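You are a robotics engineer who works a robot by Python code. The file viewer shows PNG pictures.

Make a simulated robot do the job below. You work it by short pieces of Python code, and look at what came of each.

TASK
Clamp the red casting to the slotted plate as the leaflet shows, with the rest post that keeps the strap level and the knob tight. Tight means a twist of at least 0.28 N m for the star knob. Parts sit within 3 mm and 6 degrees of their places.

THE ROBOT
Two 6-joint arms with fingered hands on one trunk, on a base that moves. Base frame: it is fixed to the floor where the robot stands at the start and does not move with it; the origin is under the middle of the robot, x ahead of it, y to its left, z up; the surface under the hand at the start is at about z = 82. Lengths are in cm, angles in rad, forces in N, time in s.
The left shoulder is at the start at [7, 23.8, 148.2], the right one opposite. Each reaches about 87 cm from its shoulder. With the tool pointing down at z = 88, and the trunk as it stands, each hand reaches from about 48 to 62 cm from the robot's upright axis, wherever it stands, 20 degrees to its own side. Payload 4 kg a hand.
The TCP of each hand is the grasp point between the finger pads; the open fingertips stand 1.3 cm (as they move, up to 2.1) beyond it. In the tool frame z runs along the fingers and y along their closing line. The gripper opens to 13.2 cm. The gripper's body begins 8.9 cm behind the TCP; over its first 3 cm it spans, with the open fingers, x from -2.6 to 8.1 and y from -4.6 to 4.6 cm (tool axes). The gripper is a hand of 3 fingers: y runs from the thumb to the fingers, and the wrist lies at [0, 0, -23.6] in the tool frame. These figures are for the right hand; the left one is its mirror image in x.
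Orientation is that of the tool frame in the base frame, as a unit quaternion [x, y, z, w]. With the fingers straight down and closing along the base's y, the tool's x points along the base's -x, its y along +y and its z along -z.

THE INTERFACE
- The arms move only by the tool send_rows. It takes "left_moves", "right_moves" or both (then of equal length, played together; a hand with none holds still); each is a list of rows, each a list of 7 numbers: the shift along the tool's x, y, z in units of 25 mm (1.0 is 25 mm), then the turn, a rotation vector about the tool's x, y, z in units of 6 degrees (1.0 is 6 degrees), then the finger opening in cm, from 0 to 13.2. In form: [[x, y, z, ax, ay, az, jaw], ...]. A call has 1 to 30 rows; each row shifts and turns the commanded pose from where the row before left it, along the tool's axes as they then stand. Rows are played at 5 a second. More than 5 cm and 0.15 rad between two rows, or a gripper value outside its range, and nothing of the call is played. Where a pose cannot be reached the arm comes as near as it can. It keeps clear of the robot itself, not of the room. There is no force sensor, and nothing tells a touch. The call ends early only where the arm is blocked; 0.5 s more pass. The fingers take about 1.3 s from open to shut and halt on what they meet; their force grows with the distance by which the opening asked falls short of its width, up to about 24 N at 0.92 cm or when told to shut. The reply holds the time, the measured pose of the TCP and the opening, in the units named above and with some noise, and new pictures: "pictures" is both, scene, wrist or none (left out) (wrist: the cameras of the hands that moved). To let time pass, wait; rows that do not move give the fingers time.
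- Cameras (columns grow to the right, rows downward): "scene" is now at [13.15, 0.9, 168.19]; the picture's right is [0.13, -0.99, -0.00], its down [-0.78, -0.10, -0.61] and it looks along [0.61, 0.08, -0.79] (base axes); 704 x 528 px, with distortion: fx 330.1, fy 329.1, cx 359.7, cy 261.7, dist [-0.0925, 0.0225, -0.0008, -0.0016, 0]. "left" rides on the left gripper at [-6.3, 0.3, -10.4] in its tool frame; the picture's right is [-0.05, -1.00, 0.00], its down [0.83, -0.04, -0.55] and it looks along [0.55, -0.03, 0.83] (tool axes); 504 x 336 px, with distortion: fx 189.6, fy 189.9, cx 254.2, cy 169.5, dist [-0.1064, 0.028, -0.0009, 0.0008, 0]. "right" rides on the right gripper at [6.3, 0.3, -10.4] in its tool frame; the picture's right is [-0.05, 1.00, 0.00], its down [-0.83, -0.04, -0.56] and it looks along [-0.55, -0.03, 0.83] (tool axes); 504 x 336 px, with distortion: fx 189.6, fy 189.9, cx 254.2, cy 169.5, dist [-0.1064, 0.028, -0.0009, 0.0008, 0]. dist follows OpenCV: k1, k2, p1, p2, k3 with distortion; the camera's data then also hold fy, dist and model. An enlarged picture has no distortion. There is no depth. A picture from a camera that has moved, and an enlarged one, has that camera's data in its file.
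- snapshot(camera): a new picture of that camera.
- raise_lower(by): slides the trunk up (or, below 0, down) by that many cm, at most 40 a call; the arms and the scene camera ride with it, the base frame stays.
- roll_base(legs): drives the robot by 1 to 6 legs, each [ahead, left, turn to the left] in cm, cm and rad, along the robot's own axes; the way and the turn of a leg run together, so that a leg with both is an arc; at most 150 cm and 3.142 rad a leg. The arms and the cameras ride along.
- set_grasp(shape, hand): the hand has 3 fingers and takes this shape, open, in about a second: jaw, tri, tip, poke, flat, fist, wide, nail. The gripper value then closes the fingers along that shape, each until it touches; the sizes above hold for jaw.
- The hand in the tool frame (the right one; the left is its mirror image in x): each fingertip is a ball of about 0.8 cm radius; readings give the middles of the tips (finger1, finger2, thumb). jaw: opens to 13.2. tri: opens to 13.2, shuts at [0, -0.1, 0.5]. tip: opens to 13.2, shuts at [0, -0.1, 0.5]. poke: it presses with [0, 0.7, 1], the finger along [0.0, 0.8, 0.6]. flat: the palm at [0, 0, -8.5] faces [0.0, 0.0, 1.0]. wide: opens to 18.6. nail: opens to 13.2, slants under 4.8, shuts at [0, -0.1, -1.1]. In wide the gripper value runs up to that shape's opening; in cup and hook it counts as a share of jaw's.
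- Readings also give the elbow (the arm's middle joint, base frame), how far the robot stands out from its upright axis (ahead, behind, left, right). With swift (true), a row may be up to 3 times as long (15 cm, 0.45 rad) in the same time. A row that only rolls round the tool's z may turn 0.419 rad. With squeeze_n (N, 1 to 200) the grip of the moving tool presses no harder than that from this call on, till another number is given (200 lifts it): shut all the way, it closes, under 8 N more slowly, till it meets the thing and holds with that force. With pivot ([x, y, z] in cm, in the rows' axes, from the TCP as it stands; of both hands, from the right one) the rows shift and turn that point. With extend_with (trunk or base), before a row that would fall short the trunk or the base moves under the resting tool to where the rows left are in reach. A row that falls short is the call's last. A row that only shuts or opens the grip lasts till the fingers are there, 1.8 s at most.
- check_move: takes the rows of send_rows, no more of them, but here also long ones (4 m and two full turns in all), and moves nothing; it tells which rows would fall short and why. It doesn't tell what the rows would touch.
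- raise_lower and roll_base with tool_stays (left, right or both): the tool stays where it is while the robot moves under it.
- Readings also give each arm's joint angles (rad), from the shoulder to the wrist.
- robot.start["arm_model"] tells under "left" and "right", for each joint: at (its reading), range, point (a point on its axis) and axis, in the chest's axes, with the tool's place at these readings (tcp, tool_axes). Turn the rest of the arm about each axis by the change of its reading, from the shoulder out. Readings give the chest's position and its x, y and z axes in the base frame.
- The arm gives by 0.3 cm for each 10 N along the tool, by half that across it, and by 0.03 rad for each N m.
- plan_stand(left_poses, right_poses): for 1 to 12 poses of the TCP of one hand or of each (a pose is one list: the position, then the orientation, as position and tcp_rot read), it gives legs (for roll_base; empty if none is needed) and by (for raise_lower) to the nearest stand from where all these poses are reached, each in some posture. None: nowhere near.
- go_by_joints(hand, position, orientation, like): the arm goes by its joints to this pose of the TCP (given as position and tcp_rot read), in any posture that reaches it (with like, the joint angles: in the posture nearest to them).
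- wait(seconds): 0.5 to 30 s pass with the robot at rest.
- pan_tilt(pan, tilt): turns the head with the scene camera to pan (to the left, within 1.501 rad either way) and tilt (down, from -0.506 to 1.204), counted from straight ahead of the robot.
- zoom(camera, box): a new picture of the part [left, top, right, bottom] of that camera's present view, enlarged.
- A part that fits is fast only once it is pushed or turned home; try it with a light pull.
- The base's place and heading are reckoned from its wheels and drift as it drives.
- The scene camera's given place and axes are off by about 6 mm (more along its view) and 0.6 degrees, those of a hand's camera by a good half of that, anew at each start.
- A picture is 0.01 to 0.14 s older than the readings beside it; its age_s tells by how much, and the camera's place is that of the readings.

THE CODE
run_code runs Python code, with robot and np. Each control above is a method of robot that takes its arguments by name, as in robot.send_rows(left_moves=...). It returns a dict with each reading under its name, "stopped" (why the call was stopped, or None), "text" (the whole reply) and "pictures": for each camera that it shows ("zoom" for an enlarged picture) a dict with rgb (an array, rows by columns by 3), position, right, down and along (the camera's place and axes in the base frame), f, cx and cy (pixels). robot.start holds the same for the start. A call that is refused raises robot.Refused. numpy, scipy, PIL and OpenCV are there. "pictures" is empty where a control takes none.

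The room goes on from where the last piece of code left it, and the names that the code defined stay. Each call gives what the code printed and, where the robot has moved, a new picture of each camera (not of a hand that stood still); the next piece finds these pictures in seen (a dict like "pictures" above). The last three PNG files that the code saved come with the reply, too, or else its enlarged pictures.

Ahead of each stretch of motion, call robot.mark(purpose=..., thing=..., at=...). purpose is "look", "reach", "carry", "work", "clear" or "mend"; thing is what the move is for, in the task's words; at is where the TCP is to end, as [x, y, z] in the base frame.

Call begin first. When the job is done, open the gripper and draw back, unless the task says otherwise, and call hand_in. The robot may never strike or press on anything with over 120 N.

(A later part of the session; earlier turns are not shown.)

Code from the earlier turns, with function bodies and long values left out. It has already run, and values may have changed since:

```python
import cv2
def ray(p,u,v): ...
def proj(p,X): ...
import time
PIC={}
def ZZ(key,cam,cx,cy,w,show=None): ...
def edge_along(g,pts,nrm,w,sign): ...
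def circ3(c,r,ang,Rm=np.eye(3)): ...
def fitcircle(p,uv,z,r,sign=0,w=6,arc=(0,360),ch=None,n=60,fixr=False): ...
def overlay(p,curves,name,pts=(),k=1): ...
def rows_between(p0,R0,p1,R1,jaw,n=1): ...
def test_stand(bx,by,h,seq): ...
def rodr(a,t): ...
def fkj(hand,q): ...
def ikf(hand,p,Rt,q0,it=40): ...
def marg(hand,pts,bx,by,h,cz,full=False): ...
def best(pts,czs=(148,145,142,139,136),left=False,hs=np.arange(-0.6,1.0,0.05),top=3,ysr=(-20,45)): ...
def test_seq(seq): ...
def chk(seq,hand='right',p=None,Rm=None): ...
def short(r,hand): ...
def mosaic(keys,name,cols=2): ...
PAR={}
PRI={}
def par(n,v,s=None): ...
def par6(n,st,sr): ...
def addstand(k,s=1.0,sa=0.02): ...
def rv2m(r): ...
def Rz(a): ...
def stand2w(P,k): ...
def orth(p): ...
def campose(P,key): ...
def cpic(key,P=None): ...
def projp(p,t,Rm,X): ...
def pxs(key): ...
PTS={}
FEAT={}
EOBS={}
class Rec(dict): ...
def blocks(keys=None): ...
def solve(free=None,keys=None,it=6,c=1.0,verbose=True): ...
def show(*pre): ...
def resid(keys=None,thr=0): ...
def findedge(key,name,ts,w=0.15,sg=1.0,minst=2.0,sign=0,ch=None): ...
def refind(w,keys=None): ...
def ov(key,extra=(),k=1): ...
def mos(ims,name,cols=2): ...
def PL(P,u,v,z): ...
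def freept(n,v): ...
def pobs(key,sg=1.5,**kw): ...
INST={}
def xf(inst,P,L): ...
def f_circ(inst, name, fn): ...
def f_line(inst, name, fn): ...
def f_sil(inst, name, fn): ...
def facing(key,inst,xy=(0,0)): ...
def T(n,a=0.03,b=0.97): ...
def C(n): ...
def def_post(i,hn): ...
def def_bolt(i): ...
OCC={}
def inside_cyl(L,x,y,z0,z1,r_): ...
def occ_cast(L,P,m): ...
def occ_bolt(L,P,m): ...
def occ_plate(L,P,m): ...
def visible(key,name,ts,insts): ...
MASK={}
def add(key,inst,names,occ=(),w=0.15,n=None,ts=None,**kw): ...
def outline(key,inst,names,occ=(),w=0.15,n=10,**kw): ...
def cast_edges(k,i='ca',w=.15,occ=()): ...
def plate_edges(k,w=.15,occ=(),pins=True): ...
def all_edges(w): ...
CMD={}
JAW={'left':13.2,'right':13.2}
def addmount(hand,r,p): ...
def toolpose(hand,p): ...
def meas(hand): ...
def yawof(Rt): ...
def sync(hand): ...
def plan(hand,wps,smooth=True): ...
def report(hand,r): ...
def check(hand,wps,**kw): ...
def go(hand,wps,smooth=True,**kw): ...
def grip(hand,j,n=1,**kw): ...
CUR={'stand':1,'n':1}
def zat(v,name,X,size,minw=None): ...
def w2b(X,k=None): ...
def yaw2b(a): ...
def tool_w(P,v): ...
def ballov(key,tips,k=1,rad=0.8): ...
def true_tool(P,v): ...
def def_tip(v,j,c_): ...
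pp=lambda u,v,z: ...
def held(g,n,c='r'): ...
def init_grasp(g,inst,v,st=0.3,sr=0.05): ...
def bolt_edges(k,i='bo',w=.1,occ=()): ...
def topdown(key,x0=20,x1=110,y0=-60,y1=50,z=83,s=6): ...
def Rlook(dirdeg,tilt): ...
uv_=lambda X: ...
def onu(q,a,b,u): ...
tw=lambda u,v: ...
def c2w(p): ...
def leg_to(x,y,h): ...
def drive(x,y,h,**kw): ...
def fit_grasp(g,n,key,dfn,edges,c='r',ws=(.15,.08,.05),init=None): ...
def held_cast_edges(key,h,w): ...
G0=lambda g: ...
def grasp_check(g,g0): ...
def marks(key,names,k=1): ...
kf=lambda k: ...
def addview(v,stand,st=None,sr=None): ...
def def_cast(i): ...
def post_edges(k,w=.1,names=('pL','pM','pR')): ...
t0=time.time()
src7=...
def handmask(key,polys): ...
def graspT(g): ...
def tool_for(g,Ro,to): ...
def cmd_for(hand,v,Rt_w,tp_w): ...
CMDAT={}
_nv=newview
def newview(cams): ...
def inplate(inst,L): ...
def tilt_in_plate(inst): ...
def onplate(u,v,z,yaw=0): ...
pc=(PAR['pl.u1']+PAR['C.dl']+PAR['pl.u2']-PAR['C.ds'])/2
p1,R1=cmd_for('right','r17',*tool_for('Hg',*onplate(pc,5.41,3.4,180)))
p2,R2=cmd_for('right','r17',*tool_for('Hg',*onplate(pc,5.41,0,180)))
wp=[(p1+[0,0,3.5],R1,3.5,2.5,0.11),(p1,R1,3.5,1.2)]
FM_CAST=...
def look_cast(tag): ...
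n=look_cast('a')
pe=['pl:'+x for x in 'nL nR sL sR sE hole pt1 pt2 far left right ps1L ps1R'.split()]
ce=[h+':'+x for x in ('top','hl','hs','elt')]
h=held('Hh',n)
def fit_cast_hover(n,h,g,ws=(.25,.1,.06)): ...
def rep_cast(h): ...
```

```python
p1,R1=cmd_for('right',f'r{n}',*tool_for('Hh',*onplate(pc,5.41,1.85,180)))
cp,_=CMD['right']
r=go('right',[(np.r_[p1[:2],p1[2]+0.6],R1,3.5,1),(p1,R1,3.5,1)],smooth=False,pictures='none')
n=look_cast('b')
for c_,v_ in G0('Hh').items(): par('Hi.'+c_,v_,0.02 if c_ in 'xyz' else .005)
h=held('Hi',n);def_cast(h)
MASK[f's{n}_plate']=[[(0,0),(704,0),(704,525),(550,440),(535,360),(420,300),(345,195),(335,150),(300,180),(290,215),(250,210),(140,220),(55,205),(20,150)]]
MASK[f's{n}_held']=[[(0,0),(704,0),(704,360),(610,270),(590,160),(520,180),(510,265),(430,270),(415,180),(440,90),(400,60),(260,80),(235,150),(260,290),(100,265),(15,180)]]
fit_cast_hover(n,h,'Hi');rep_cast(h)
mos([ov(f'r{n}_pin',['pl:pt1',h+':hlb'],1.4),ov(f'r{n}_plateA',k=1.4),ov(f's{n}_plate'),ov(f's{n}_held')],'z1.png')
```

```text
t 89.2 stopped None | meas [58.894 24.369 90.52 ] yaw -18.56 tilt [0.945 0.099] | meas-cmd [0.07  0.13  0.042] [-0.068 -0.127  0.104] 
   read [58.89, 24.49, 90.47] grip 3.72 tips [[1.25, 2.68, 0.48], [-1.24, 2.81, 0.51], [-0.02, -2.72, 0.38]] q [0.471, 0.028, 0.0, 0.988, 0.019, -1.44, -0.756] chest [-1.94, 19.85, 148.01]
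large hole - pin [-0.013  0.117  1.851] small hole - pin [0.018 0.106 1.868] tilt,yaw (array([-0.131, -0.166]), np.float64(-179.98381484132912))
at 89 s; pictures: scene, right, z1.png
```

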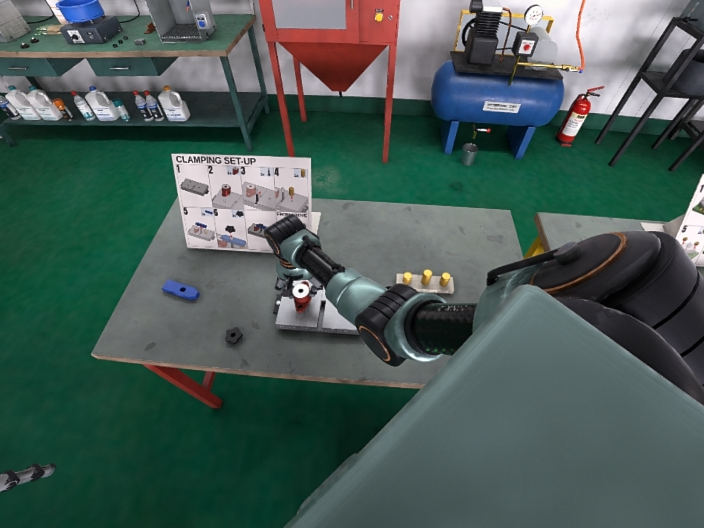

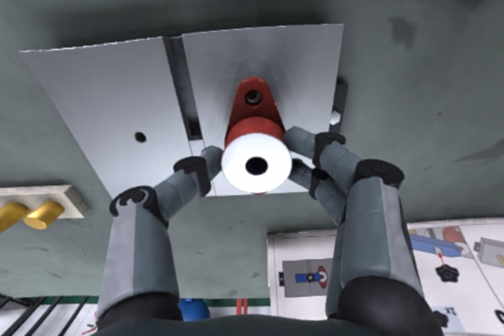

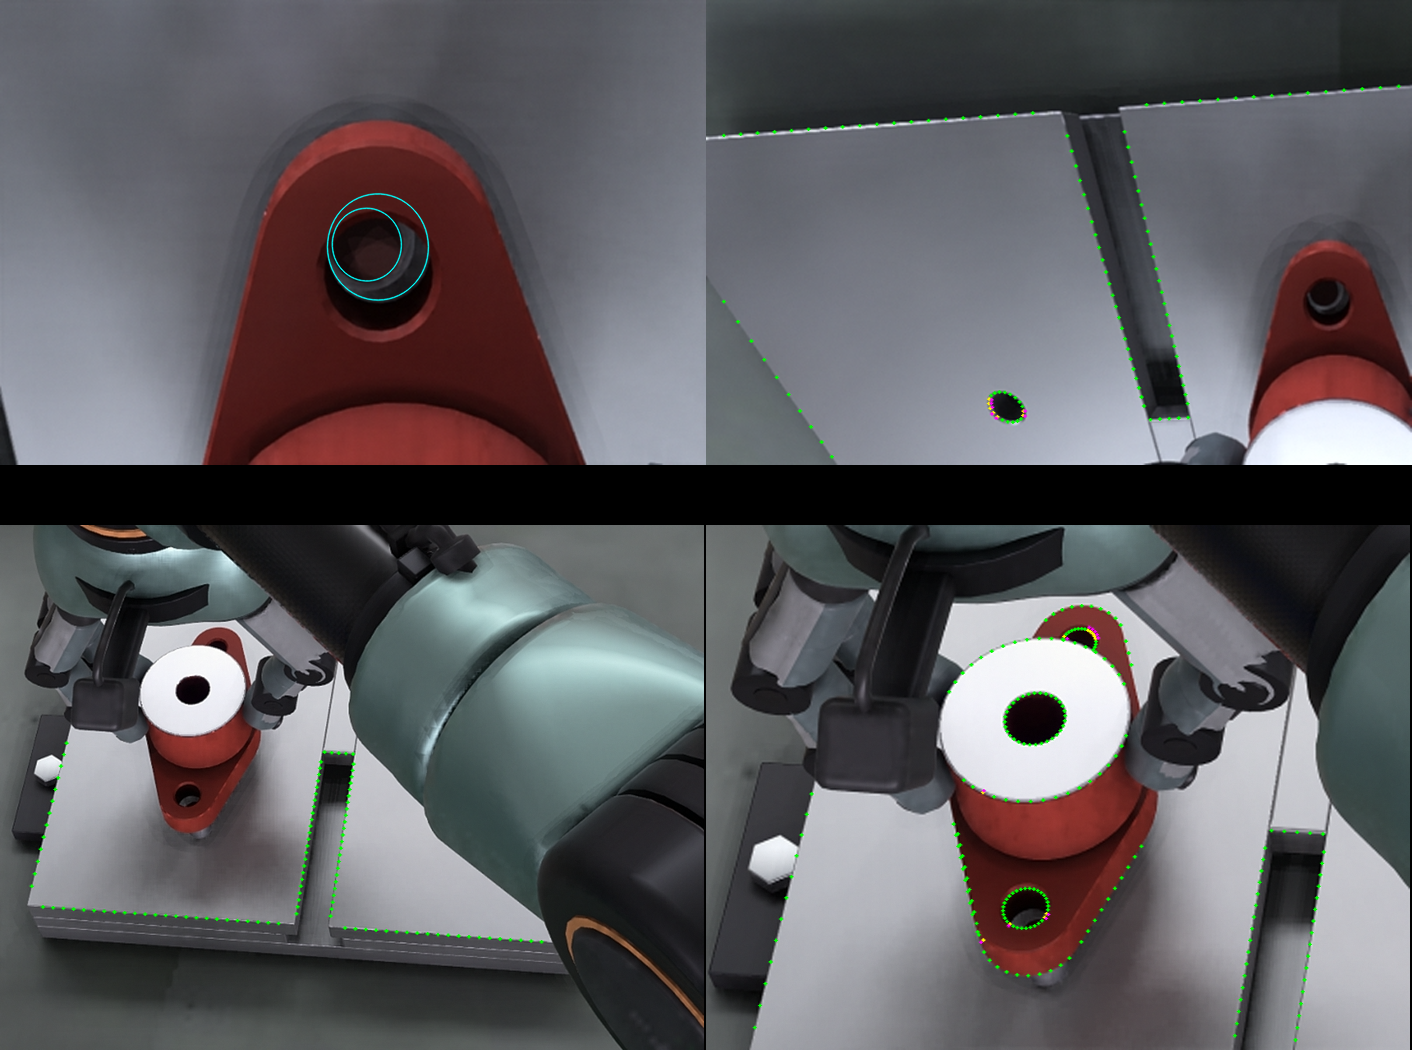

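```python
cp,cR=CMD['right'];Rs,_=stand2w(PAR,6);Ub,Vb=(Rs.T@INST['pl'](PAR)[0])[:,0],(Rs.T@INST['pl'](PAR)[0])[:,1]
b=cp-0.09*Vb
r=go('right',[(b+[0,0,-0.08],cR,3.5,1),(b+[0,0,-0.7],cR,3.5,.25),(b+[0,0,-1.98],cR,3.5,.35)],smooth=False,pictures='none')
n=look_cast('c')
for c_,v_ in G0('Hi').items(): par('Hj.'+c_,v_,0.1 if c_ in 'xyz' else .02)
h=held('Hj',n);def_cast(h)
MASK[f's{n}_plate']=[[(0,0),(704,0),(704,525),(550,460),(535,380),(420,320),(345,215),(335,170),(300,200),(290,240),(250,235),(140,245),(55,230),(20,175)]]
MASK[f's{n}_held']=[[(0,0),(704,0),(704,390),(610,300),(590,190),(520,210),(510,305),(430,310),(415,220),(440,130),(400,100),(260,120),(235,190),(265,330),(100,305),(15,220)]]
fit_cast_hover(n,h,'Hj');rep_cast(h);show('Hj')
mos([ov(f'r{n}_pin',['pl:pt1'],1.4),ov(f'r{n}_plateA',k=1.4),ov(f's{n}_plate'),ov(f's{n}_held')],'z1.png')
```

```text
t 91.2 stopped None | meas [58.839 24.387 88.621] yaw -18.71 tilt [1.004 0.117] | meas-cmd [0.042 0.233 0.123] [-0.048 -0.186 -0.045] 
   read [58.89, 24.39, 88.75] grip 3.72 tips [[1.25, 2.68, 0.48], [-1.24, 2.81, 0.51], [-0.02, -2.72, 0.38]] q [0.496, 0.028, 0.0, 0.89, 0.019, -1.367, -0.759] chest [-2.12, 19.76, 148.0]
large hole - pin [-0.014  0.009  0.078] small hole - pin [0.018 0.012 0.084] tilt,yaw (array([-0.047, -0.033]), np.float64(-179.87997904044175))
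Hj.x=0.0703(0.0068) Hj.y=0.0783(0.0067) Hj.z=3.178(0.014) Hj.a=3.15(0.0019) Hj.rx=0.0066(0.0022) Hj.ry=0.0168(0.0024)
at 91 s; pictures: scene, right, z1.png
```

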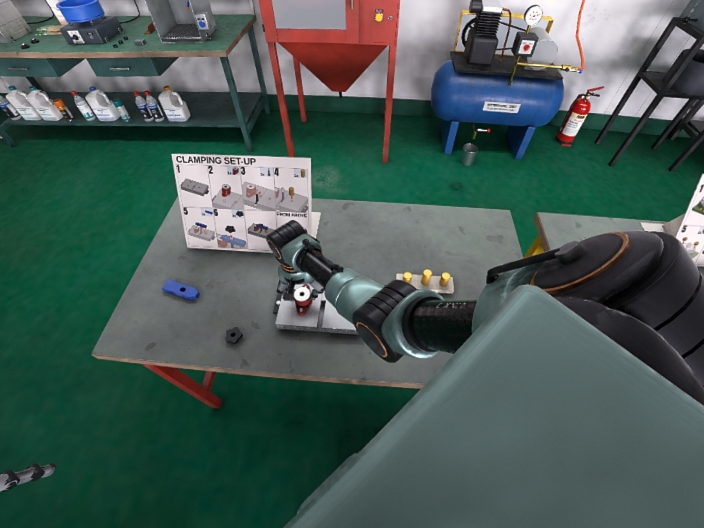

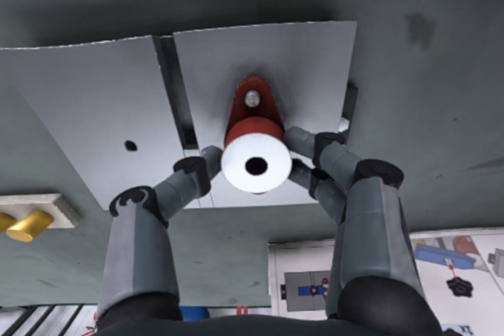

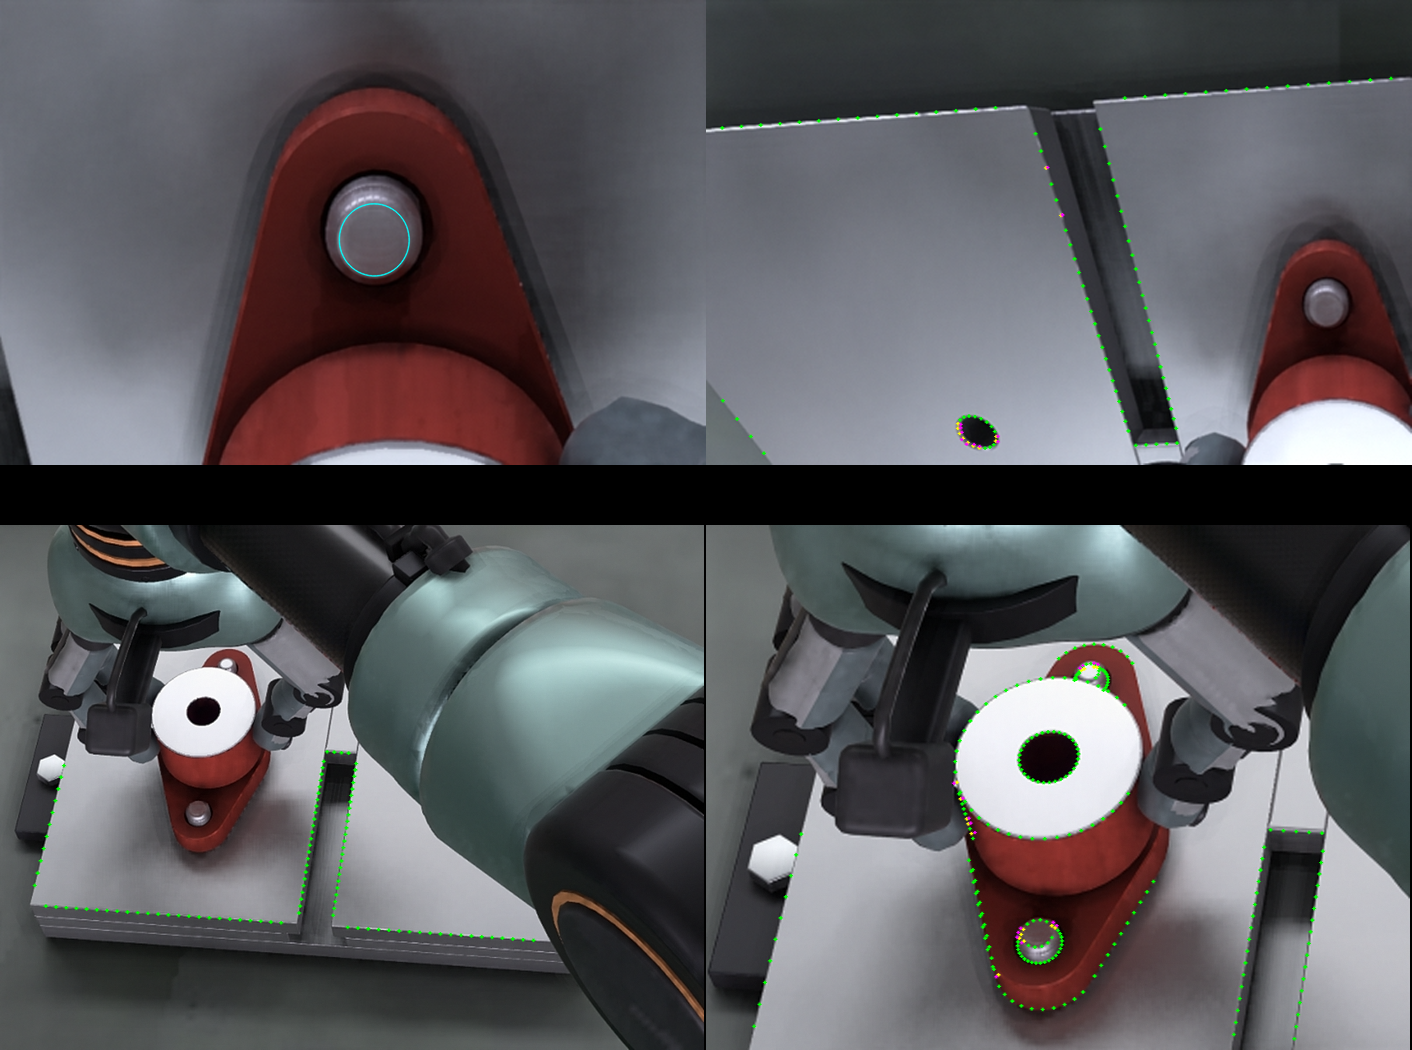

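```python
def onface(key,a,b):
    o,d=ray(cpic(key),a,b);Rp,tp=INST['pl'](PAR);o=(o-tp)@Rp;d=d@Rp;return o+d*(-PAR['pl.hu']-o[0])/d[0]
pobs('l7_slot',sMR=(210,222),sML=(256,224.5),pinN=(451,292),sg=2);pobs('l7_plate',NR=(73,175),NL=(397,203),sg=1.5)
solve(lambda m:m.startswith('vl7'),lambda k:k in('l7_slot','l7_plate'),c=20);resid(lambda k:k in('l7_slot','l7_plate'))
print('l7',[onface('l7_slot',*x) for x in ((210,222),(256,224.5),(212,184),(257,188),(201,182),(272,189),(202,151),(273,156))])
print('s17',[onface('s17_plate',*x) for x in ((307,391),(341,394),(300,402),(301,411),(354,405),(354,414),(344,405),(325,424))])
print('s0',[onface('s0_slot',*x) for x in ((305,338),(360,359),(310,356),(296,350),(299,365),(385,388),(387,402),(366,380))])
big=lambda key,x0,y0,w,k:cv2.resize(PIC[key]['rgb'][y0:y0+int(w*.75),x0:x0+w],None,fx=k,fy=k,interpolation=cv2.INTER_CUBIC)
mos([big('l7_slot',170,120,140,5),big('s17_plate',265,360,140,5),big('s0_slot',270,315,140,5),ov('l7_posts',k=1.4)],'z1.png')
bb=w2b([PAR['bo.x'],PAR['bo.y'],0]);cp,cR=CMD['right'];psb=yaw2b(PAR['bo.a']);print(bb,psb)
check('right',[(cp+[0,0,8],cR,5,3),(np.r_[w2b([60,-8,0])[:2],99],-5,4,4),(bb+[0,0,96],psb,3,4),(bb+[0,0,88.5],psb,3,3)])
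m0=w2b(PL(PAR,-9.5,0,3.8));m1=w2b(PL(PAR,0,0,3.8));psp=yaw2b(PAR['pl.a'])
check('right',[(cp+[0,0,8],cR,5,3),(m0+[0,-8,6],psp,3,4),(m0+[0,0,1.5],psp,3,4),(m0,psp,3,4),(m1,psp,3,3),(m1+[0,0,6],psp,3,3)])
```

```text
solve: params 6 cost 6.2 iters 2 step 0.0003
P:l7_slot n6 0.73 | P:l7_plate n4 0.37
l7 [array([-7.506, -0.813, -0.046]), array([-7.506,  0.74 , -0.081]), array([-7.506, -0.831, -1.105]), array([-7.506,  0.702, -1.084]), array([-7.506, -1.214, -1.138]), array([-7.506,  1.204, -1.086]), array([-7.506, -1.253, -2.013]), array([-7.506,  1.175, -2.001])]
s17 [array([-7.506,  0.693,  0.074]), array([-7.506, -0.779,  0.01 ]), array([-7.506,  1.125, -1.124]), array([-7.506,  1.182, -2.075]), array([-7.506, -1.255, -1.042]), array([-7.506, -1.174, -1.997]), array([-7.506, -0.809, -1.116]), array([-7.506,  0.235, -3.303])]
s0 [array([-7.506,  0.645,  0.021]), array([-7.506, -0.818,  0.079]), array([-7.506,  0.709, -0.99 ]), array([-7.506,  1.079, -0.965]), array([-7.506,  1.173, -1.853]), array([-7.506, -1.264, -1.119]), array([-7.506, -1.169, -1.965]), array([-7.506, -0.764, -1.093])]
[ 51.133 -36.273   0.   ] 20.15065756066749
23 rows: every row is in reach
17 rows: every row is in reach
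at 91 s; pictures: scene, z1.png
```

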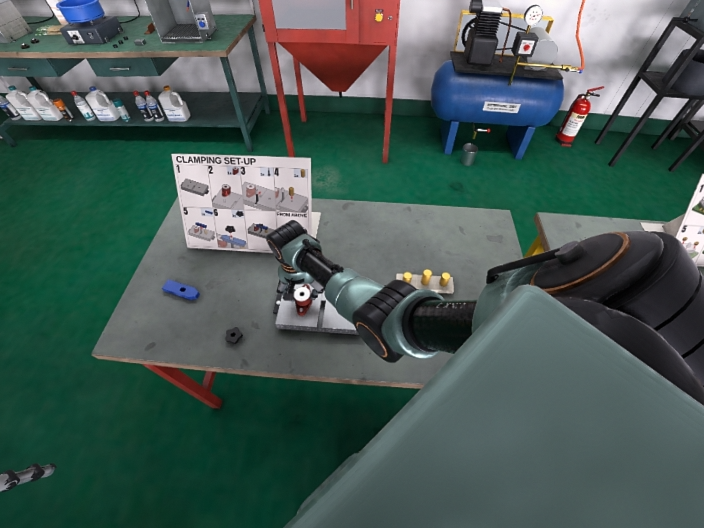

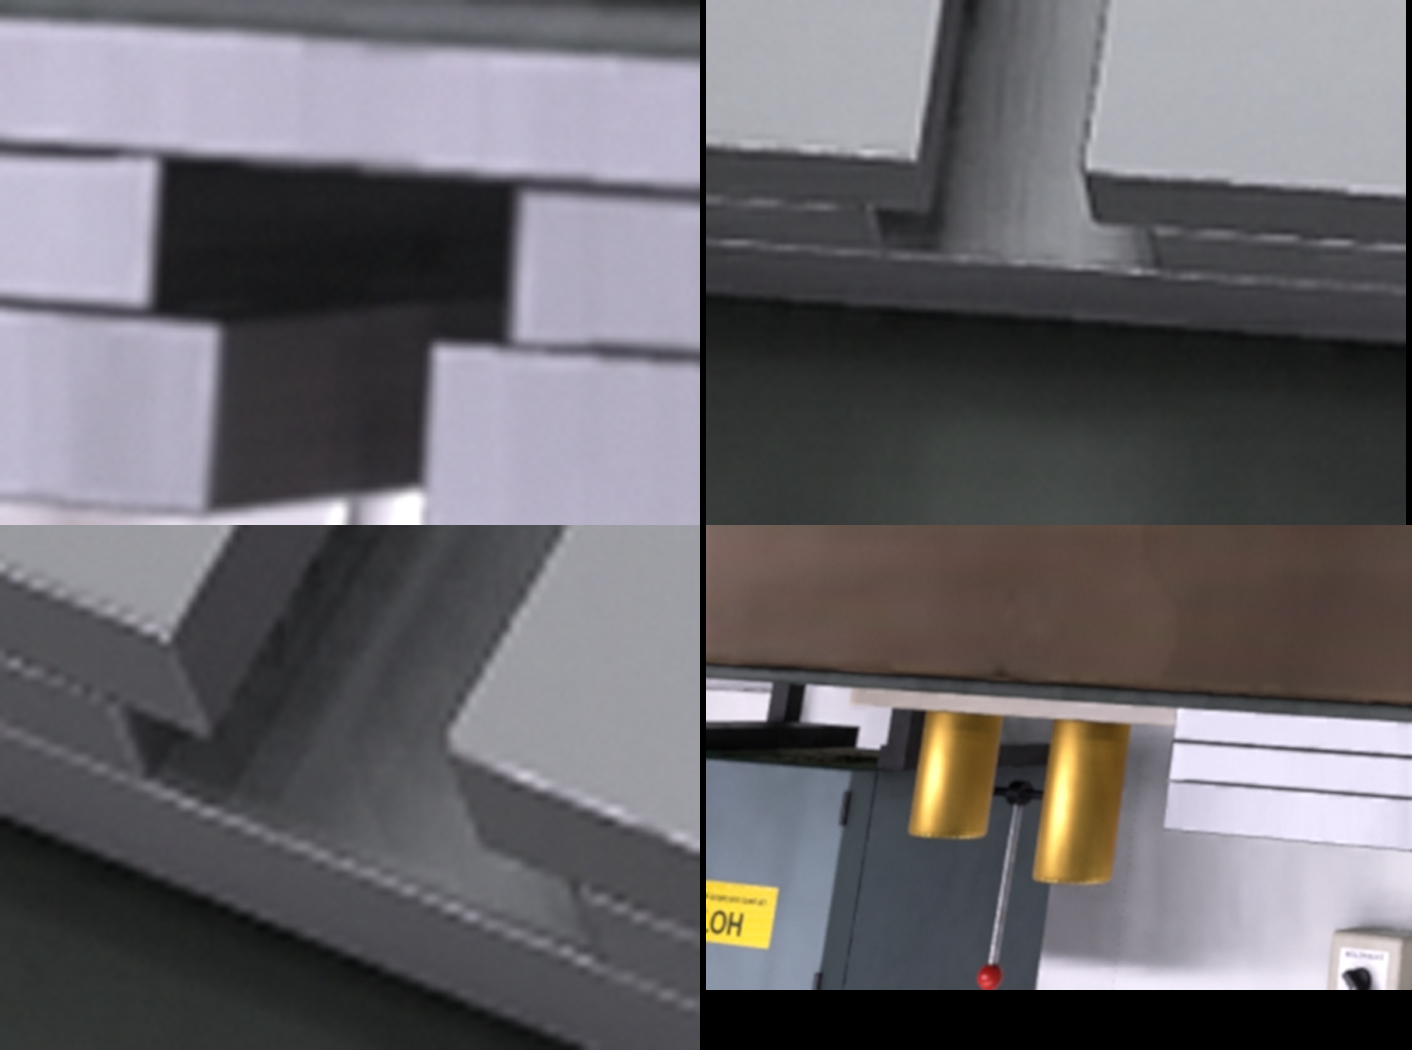

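```python
cp,cR=CMD['right']
robot.mark(purpose='clear',thing='red casting',at=[float(x) for x in cp+[0,0,8]])
r=robot.set_grasp(shape='tip',hand='right');JAW['right']=r['right_grip_width'];report('right',r);print(r['right_shape'])
```

```text
t 92.1 stopped None | meas [58.833 24.431 88.535] yaw -18.60 tilt [1.061 0.14 ] | meas-cmd [0.037 0.278 0.036] [-0.027 -0.243  0.067] 
   read [59.02, 24.33, 88.5] grip 12.42 tips [[1.24, 7.06, 0.61], [-1.24, 7.12, 0.63], [0.06, -7.24, 0.59]] q [0.496, 0.028, 0.0, 0.883, 0.019, -1.361, -0.759] chest [-2.04, 19.74, 148.0]
tip
at 92 s; pictures: scene, right
```

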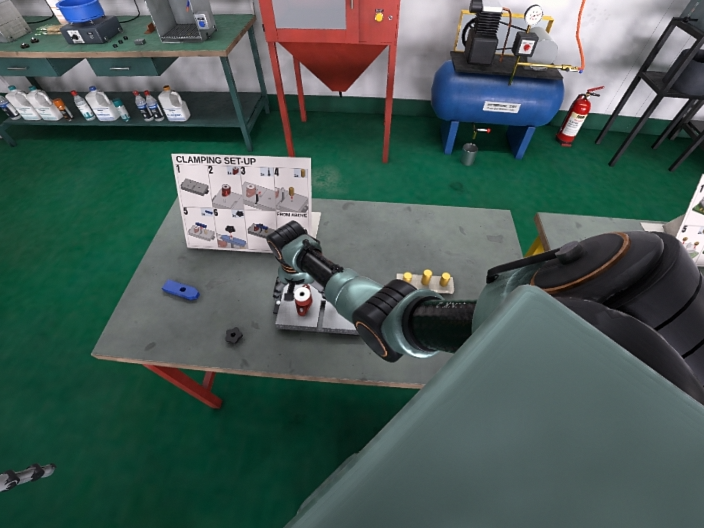

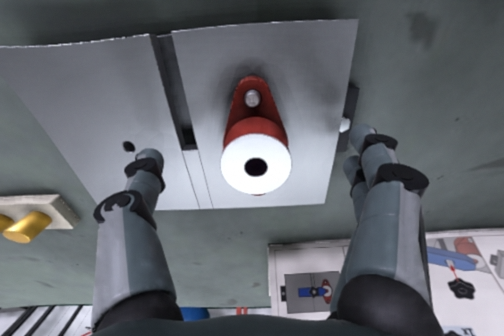

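```python
JAW['right']=12.4
robot.mark(purpose='reach',thing='T-bolt',at=[float(bb[0]),float(bb[1]),88.4])
r=go('right',[(cp+[0,0,5],cR,12.4,2.2),(np.r_[w2b([60,10,0])[:2],97.5],-14,9,4.4),(np.r_[w2b([58,-18,0])[:2],97.5],8,4,4.4),(bb+[0,0,95.0],psb,3,3)])
n=newview('r');k=zat(f'r{n}','bolt',xf('bo',PAR,[[0,0,0],[0,0,9]]),1.8);ZZ(f'r{n}_tips','right',256,155,130)
be=['bo:'+x for x in 'top thr foot silL silR ypt ymt xpt xmt'.split()]
mos([ov(k,be,1.4),ballov(f'r{n}_tips',r['right_fingertips'],1.4)],'z1.png')
```

```text
t 96.9 stopped None | meas [ 51.071 -36.113  94.907] yaw 20.27 tilt [0.045 0.371] | meas-cmd [-0.062  0.16  -0.093] [ 0.371 -0.045  0.119] 
   read [51.19, -36.2, 94.91] grip 3.03 tips [[1.2, 2.28, 0.55], [-1.18, 2.27, 0.55], [-0.11, -2.26, 0.27]] q [-0.515, 1.208, 0.0, 0.881, 1.67, -0.958, -2.238] chest [-2.04, 19.48, 148.0]
at 97 s; pictures: scene, right, z1.png
```

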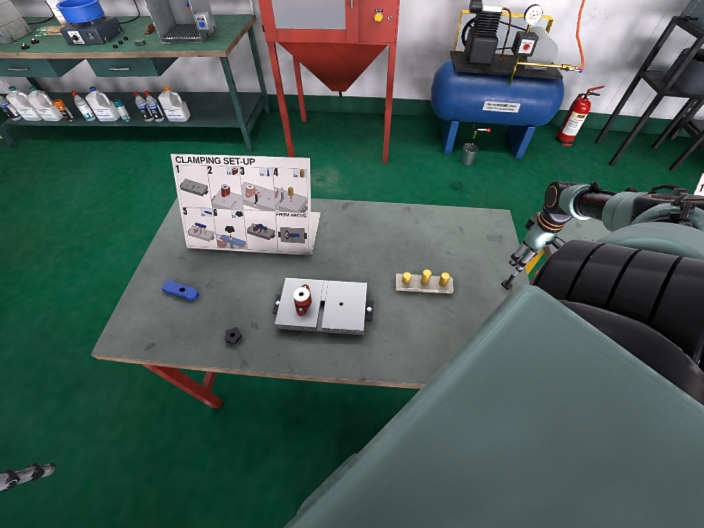

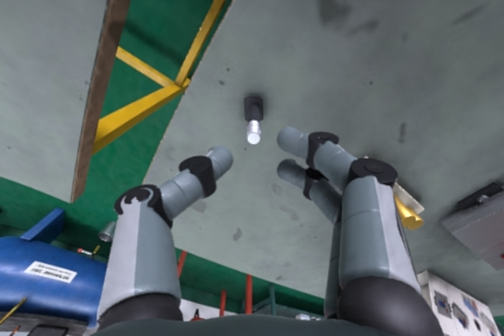

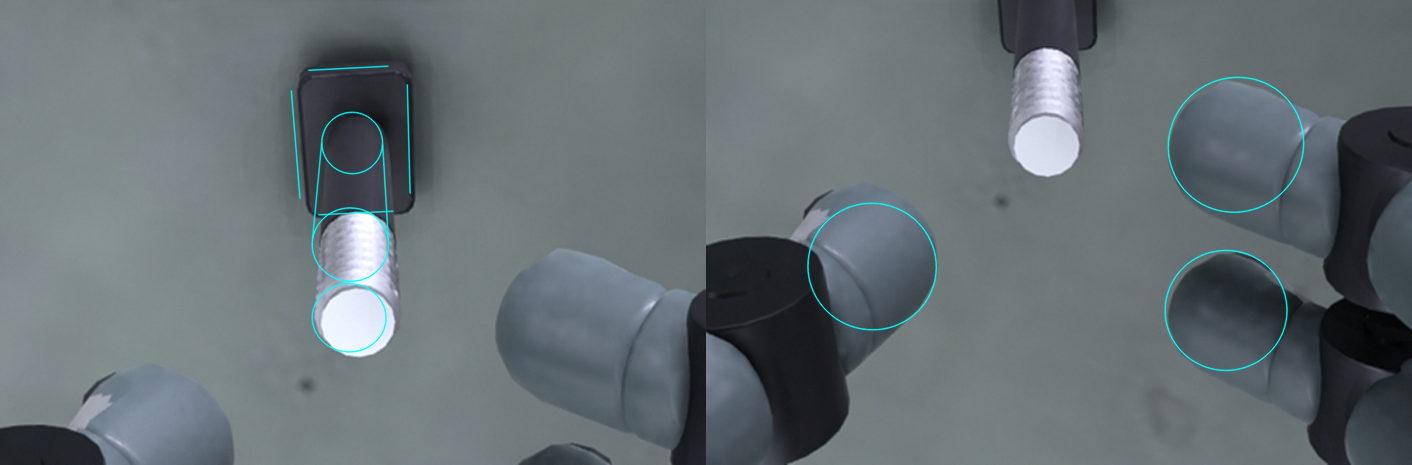

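```python
kf=lambda k:k==f'r{n}_bolt'
for w in (.2,.1,.05):
    bolt_edges(f'r{n}_bolt',w=w);solve(lambda m:m.startswith(f'vr{n}.'),kf,c=2,verbose=False)
solve();show('bo','B.',f'vr{n}');resid(kf)
Rt,tp=true_tool(PAR,f'r{n}');print('bolt foot in tool',(xf('bo',PAR,[0,0,0])-tp)@Rt,'top',(xf('bo',PAR,[0,0,9])-tp)@Rt)
for c_,v_ in dict(x=0,y=0.3,z=5.95,a=0,rx=0,ry=0).items(): par('Ba.'+c_,v_,0.3 if c_ in 'xyz' else 0.1)
p1,R1=cmd_for('right',f'r{n}',*tool_for('Ba',*INST['bo'](PAR)));print(p1,yawof(R1),np.degrees(R1[:2,2]))
im1=ov(f'r{n}_bolt',k=1.4)
r=go('right',[(p1+[0,0,3],R1,3,1.8),(p1+[0,0,.6],R1,2.8,1.2),(p1,R1,2.4,1)],pictures='none')
n=newview('rs');k=zat(f'r{n}','bolt',xf('bo',PAR,[[0,0,0],[0,0,9]]),1.8);ks=zat(f's{n}','bolt',xf('bo',PAR,[[0,0,0],[0,0,9]]),3)
mos([im1,ov(k,be,1.4),ov(ks,be)],'z1.png')
```

```text
solve: params 330 cost 1123.1 iters 4 step 0.0005
bo.x=54.89(0.044) bo.y=-32.61(0.041) bo.h=8.944(0.02) bo.a=0.4128(0.0051)
B.rt=0.4966(0.0029) B.r=0.5925(0.0028) B.r2=0.6(0) B.zt=6.226(0.02) B.hh=0.7392(0.027) B.l=1.397(0.0059) B.w=1.102(0.004)
vr21.t0=-0.0667(0.048) vr21.r0=-0.0001(0.0019) vr21.t1=-0.0424(0.048) vr21.r1=-0.0001(0.0019) vr21.t2=-0.0002(0.06) vr21.r2=0.0006(0.0025)
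r21_bolt:bo:top n20 0.15 | r21_bolt:bo:thr n11 0.18 | r21_bolt:bo:silL n9 0.50 | r21_bolt:bo:silR n10 0.35 | r21_bolt:bo:ypt n8 0.42 | r21_bolt:bo:ymt n8 0.05 | r21_bolt:bo:ypb n8 0.40 | r21_bolt:bo:xmb n7 0.10
bolt foot in tool [-0.038 -0.131 12.492] top [-0.066 -0.077  3.492]
[ 51.327 -36.58   88.457] 20.12533145526989 [-0.045 -0.385]
t 98.9 stopped None | meas [ 51.354 -36.45   88.453] yaw 20.17 tilt [-0.122 -0.381] | meas-cmd [ 0.027  0.13  -0.004] [0.004 0.077 0.046] 
   read [51.44, -36.41, 88.43] grip 2.3 tips [[1.25, 1.88, 0.51], [-1.2, 1.91, 0.54], [-0.04, -2.09, 0.41]] q [0.031, 0.955, 0.0, 0.375, 1.276, -1.014, -2.519] chest [-2.12, 19.59, 147.93]
at 99 s; pictures: scene, right, z1.png
```

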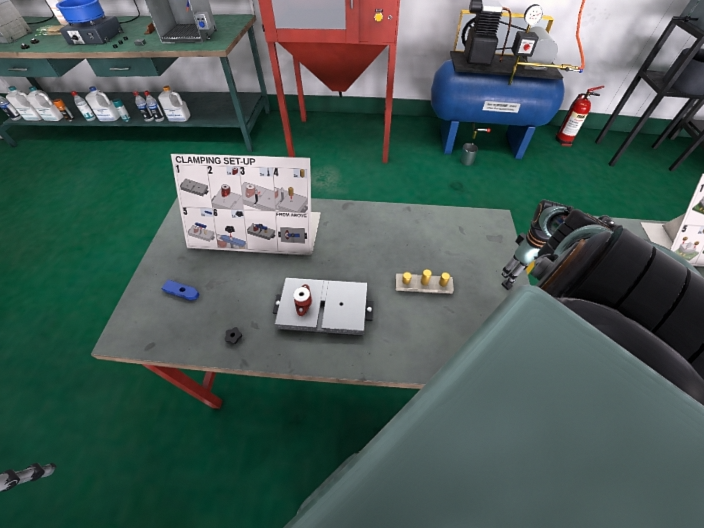

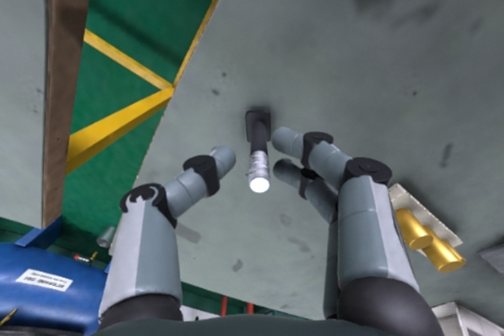

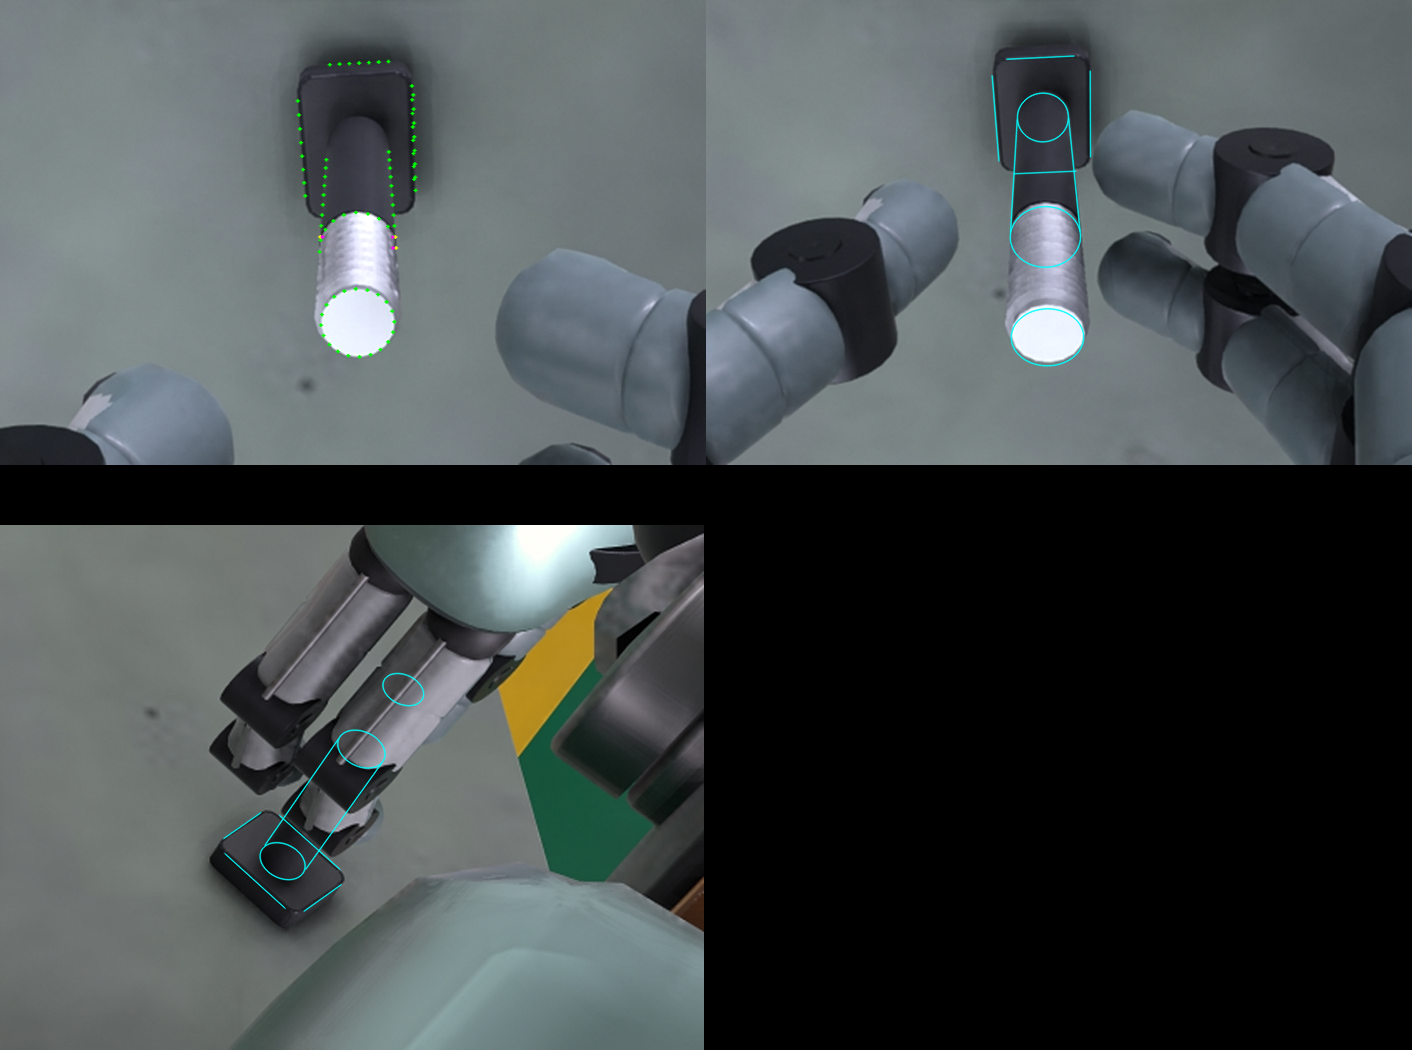

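```python
kf=lambda k:k==f'r{n}_bolt'
for w in (.1,.05):
    bolt_edges(f'r{n}_bolt',w=w);solve(lambda m:m.startswith(f'vr{n}.'),kf,c=2,verbose=False)
init_grasp('Bb','bo',f'r{n}');show('Bb');Rt,tp=true_tool(PAR,f'r{n}');print('axis at tip level',(xf('bo',PAR,[0,0,5.5])-tp)@Rt)
r=robot.send_rows(right_moves=[[0,0,0,0,0,0,j] for j in (1.5,0.9,0.15,0.15)],pictures='none');JAW['right']=0.15;report('right',r)
def def_bolt2(i): def_bolt(i);OCC[i]=occ_bolt
def look_bolt():
    n=newview('r');Rt,tp=true_tool(PAR,f'r{n}');return n,zat(f'r{n}','held',tp+np.array([Rt@[0,.3,6],Rt@[0,.3,-3]]),1.6)
n,k=look_bolt();h=held('Bb',n);def_bolt2(h)
mos([ov(k,[h+':'+x for x in 'top thr foot silL silR ypt ymt xpt xmt'.split()],1.6)],'z1.png')
```

```text
Bb.x=0.138(0) Bb.y=0.3442(0) Bb.z=6.092(0) Bb.a=0.0008(0) Bb.rx=0(0) Bb.ry=0(0)
axis at tip level [0.155 0.309 0.592]
t 100.8 stopped None | meas [ 51.363 -36.48   88.477] yaw 20.13 tilt [-0.08  -0.356] | meas-cmd [0.036 0.1   0.02 ] [ 0.029  0.035 -0.   ] 
   read [51.45, -36.44, 88.45] grip 0.62 tips [[1.24, 0.47, 0.15], [-1.27, 0.35, 0.15], [0.05, -0.09, -0.14]] q [0.033, 0.955, 0.0, 0.374, 1.278, -1.014, -2.519] chest [-2.13, 19.57, 147.93]
at 101 s; pictures: scene, right, z1.png
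```

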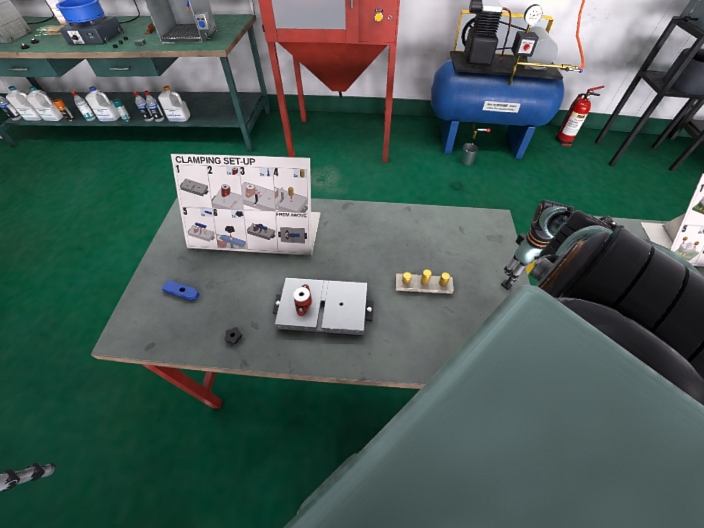

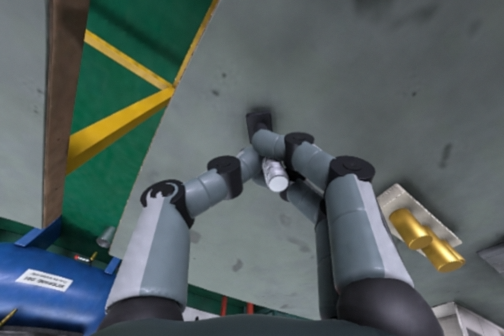

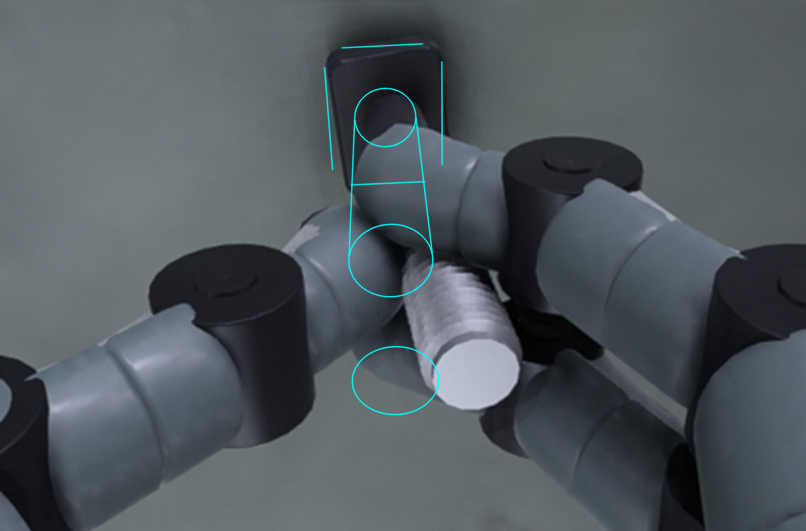

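```python
addview(f's{n}',6);PIC[f's{n}_full']=robot.snapshot(camera='scene')['pictures']['scene'];ks=zat(f's{n}','held',xf('bo',PAR,[[0,0,0],[0,0,9]]),2.5)
PTS[h+'.top']=lambda P,h=h:xf(h,P,[0,0,P['bo.h']]);PTS[h+'.c1']=lambda P,h=h:xf(h,P,[-P['B.l']+.1,-P['B.w']+.1,P['B.hh']]);PTS[h+'.c2']=lambda P,h=h:xf(h,P,[-P['B.l']+.1,P['B.w']-.1,P['B.hh']])
pobs(k,sg=2,**{h+'.top':(478/1.6,373/1.6),h+'.c1':(332/1.6,66/1.6),h+'.c2':(437/1.6,56/1.6)})
for c_ in ('rx','ry'): PRI['Bb.'+c_]=(0,.2)
solve(lambda m:m.startswith('Bb.'),lambda kk:kk==k,c=10);show('Bb')
Rg,tg=graspT('Bb');print('axis in tool',[tg+Rg@np.array([0,0,z]) for z in (0,5.8,9)])
ex=[h+':'+x for x in 'top thr foot silL silR tsilL tsilR ypt ymt xpt xmt ypb xmb'.split()]
PIC[k+'b']=dict(PIC[k]);PIC[k+'b']['rgb']=np.clip(PIC[k]['rgb'].astype(float)*1.8,0,255).astype(np.uint8)
mos([ov(k+'b',ex,1.4),ov(ks,ex),ov(k+'b',k=1.4),ov(ks)],'z1.png')
```

```text
solve: params 6 cost 0.1 iters 3 step 0.0003
Bb.x=-0.0771(0.081) Bb.y=0.3302(0.074) Bb.z=6.068(0.27) Bb.a=0.0137(0.043) Bb.rx=0.1089(0.01) Bb.ry=-0.0288(0.018)
axis in tool [array([-0.077,  0.33 ,  6.068]), array([0.089, 0.96 , 0.304]), array([ 0.181,  1.308, -2.875])]
at 101 s; pictures: z1.png
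```

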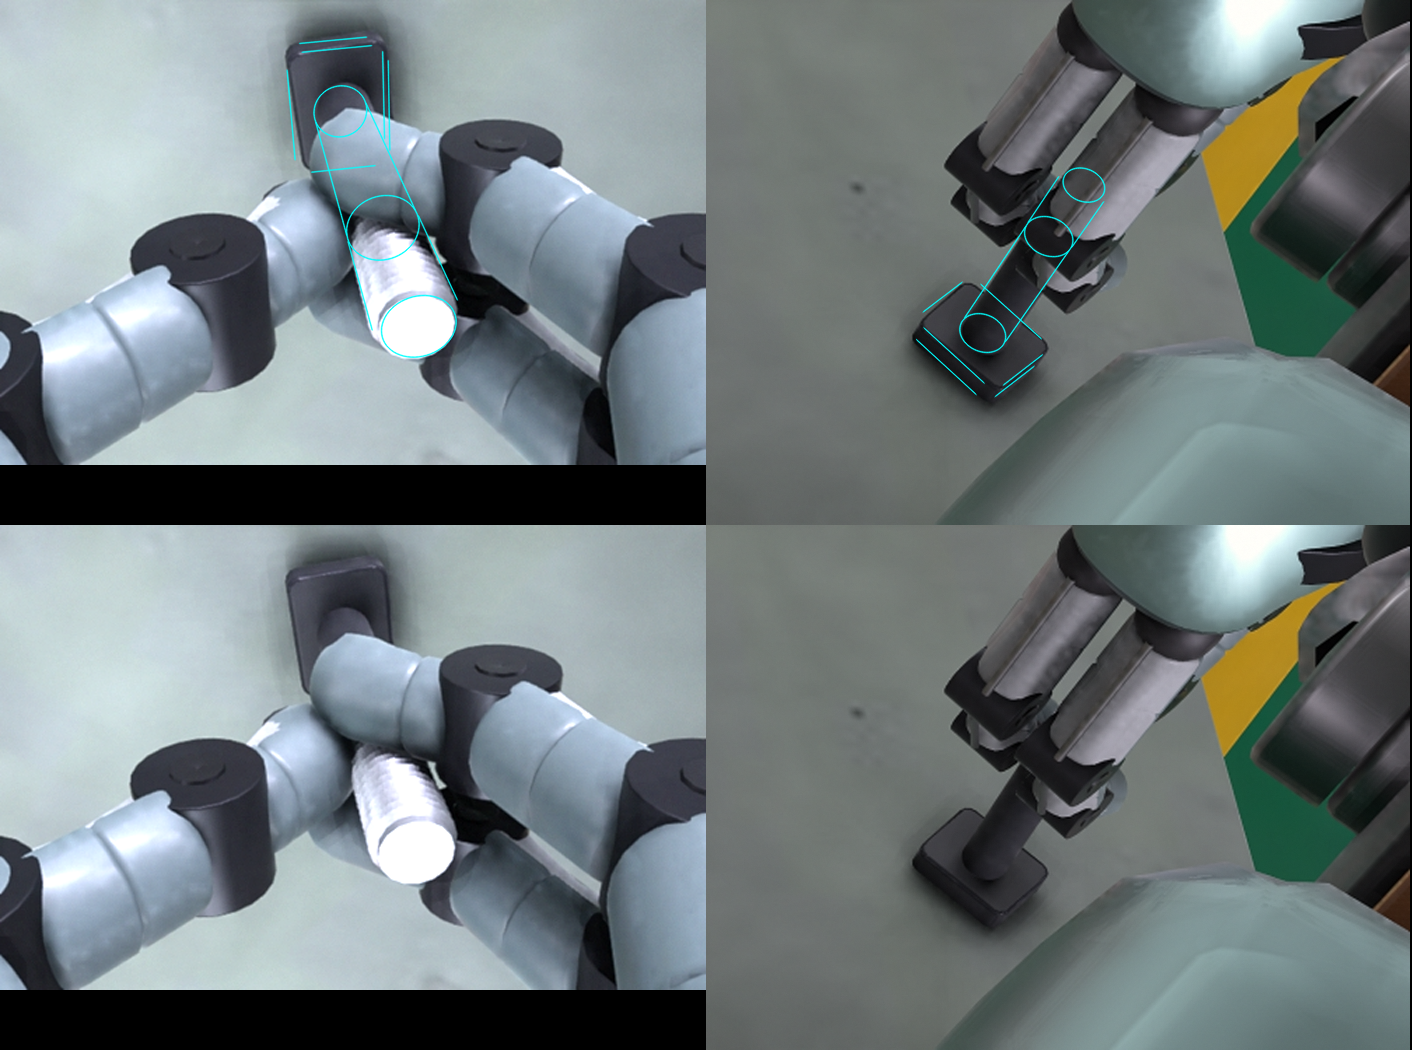

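```python
cp,cR=CMD['right']
robot.mark(purpose='carry',thing='T-bolt',at=[float(x) for x in w2b(PL(PAR,0,0,4.0))])
r=go('right',[(cp+[0,0,1.5],cR,0.15,0.5)],pictures='none')
def look_bolt2(g,g0,s=0.1):
    n,k=look_bolt()
    for c_,v_ in G0(g0).items(): par(f'{g}.{c_}',v_,s if c_ in 'xyz' else s/2)
    h=held(g,n);def_bolt2(h);addview(f's{n}',CUR['stand']);PIC[f's{n}_full']=robot.snapshot(camera='scene')['pictures']['scene']
    ks=zat(f's{n}','held',xf(h,PAR,[[0,0,0],[0,0,9]]),2.5);return n,k,ks,h
def bright(k,f=1.8):
    PIC[k+'b']=dict(PIC[k]);PIC[k+'b']['rgb']=np.clip(PIC[k]['rgb'].astype(float)*f,0,255).astype(np.uint8);return k+'b'
n,k,ks,h=look_bolt2('Bc','Bb')
ex=[h+':'+x for x in 'top foot silL silR ypt ymt xpt xmt ypb xmb'.split()]
mos([ov(bright(k),ex,1.4),ov(bright(ks),ex)],'z1.png')
```

```text
t 102.0 stopped None | meas [ 51.316 -36.363  90.051] yaw 20.09 tilt [ 0.025 -0.363] | meas-cmd [-0.011  0.217  0.094] [ 0.022 -0.071 -0.04 ] 
   read [51.38, -36.54, 90.12] grip 0.01 tips [[1.18, 0.19, 0.31], [-1.18, 0.08, 0.28], [0.01, -0.21, 0.18]] q [-0.143, 1.011, 0.0, 0.576, 1.368, -1.021, -2.396] chest [-2.13, 19.55, 147.93]
at 102 s; pictures: scene, right, z1.png
```

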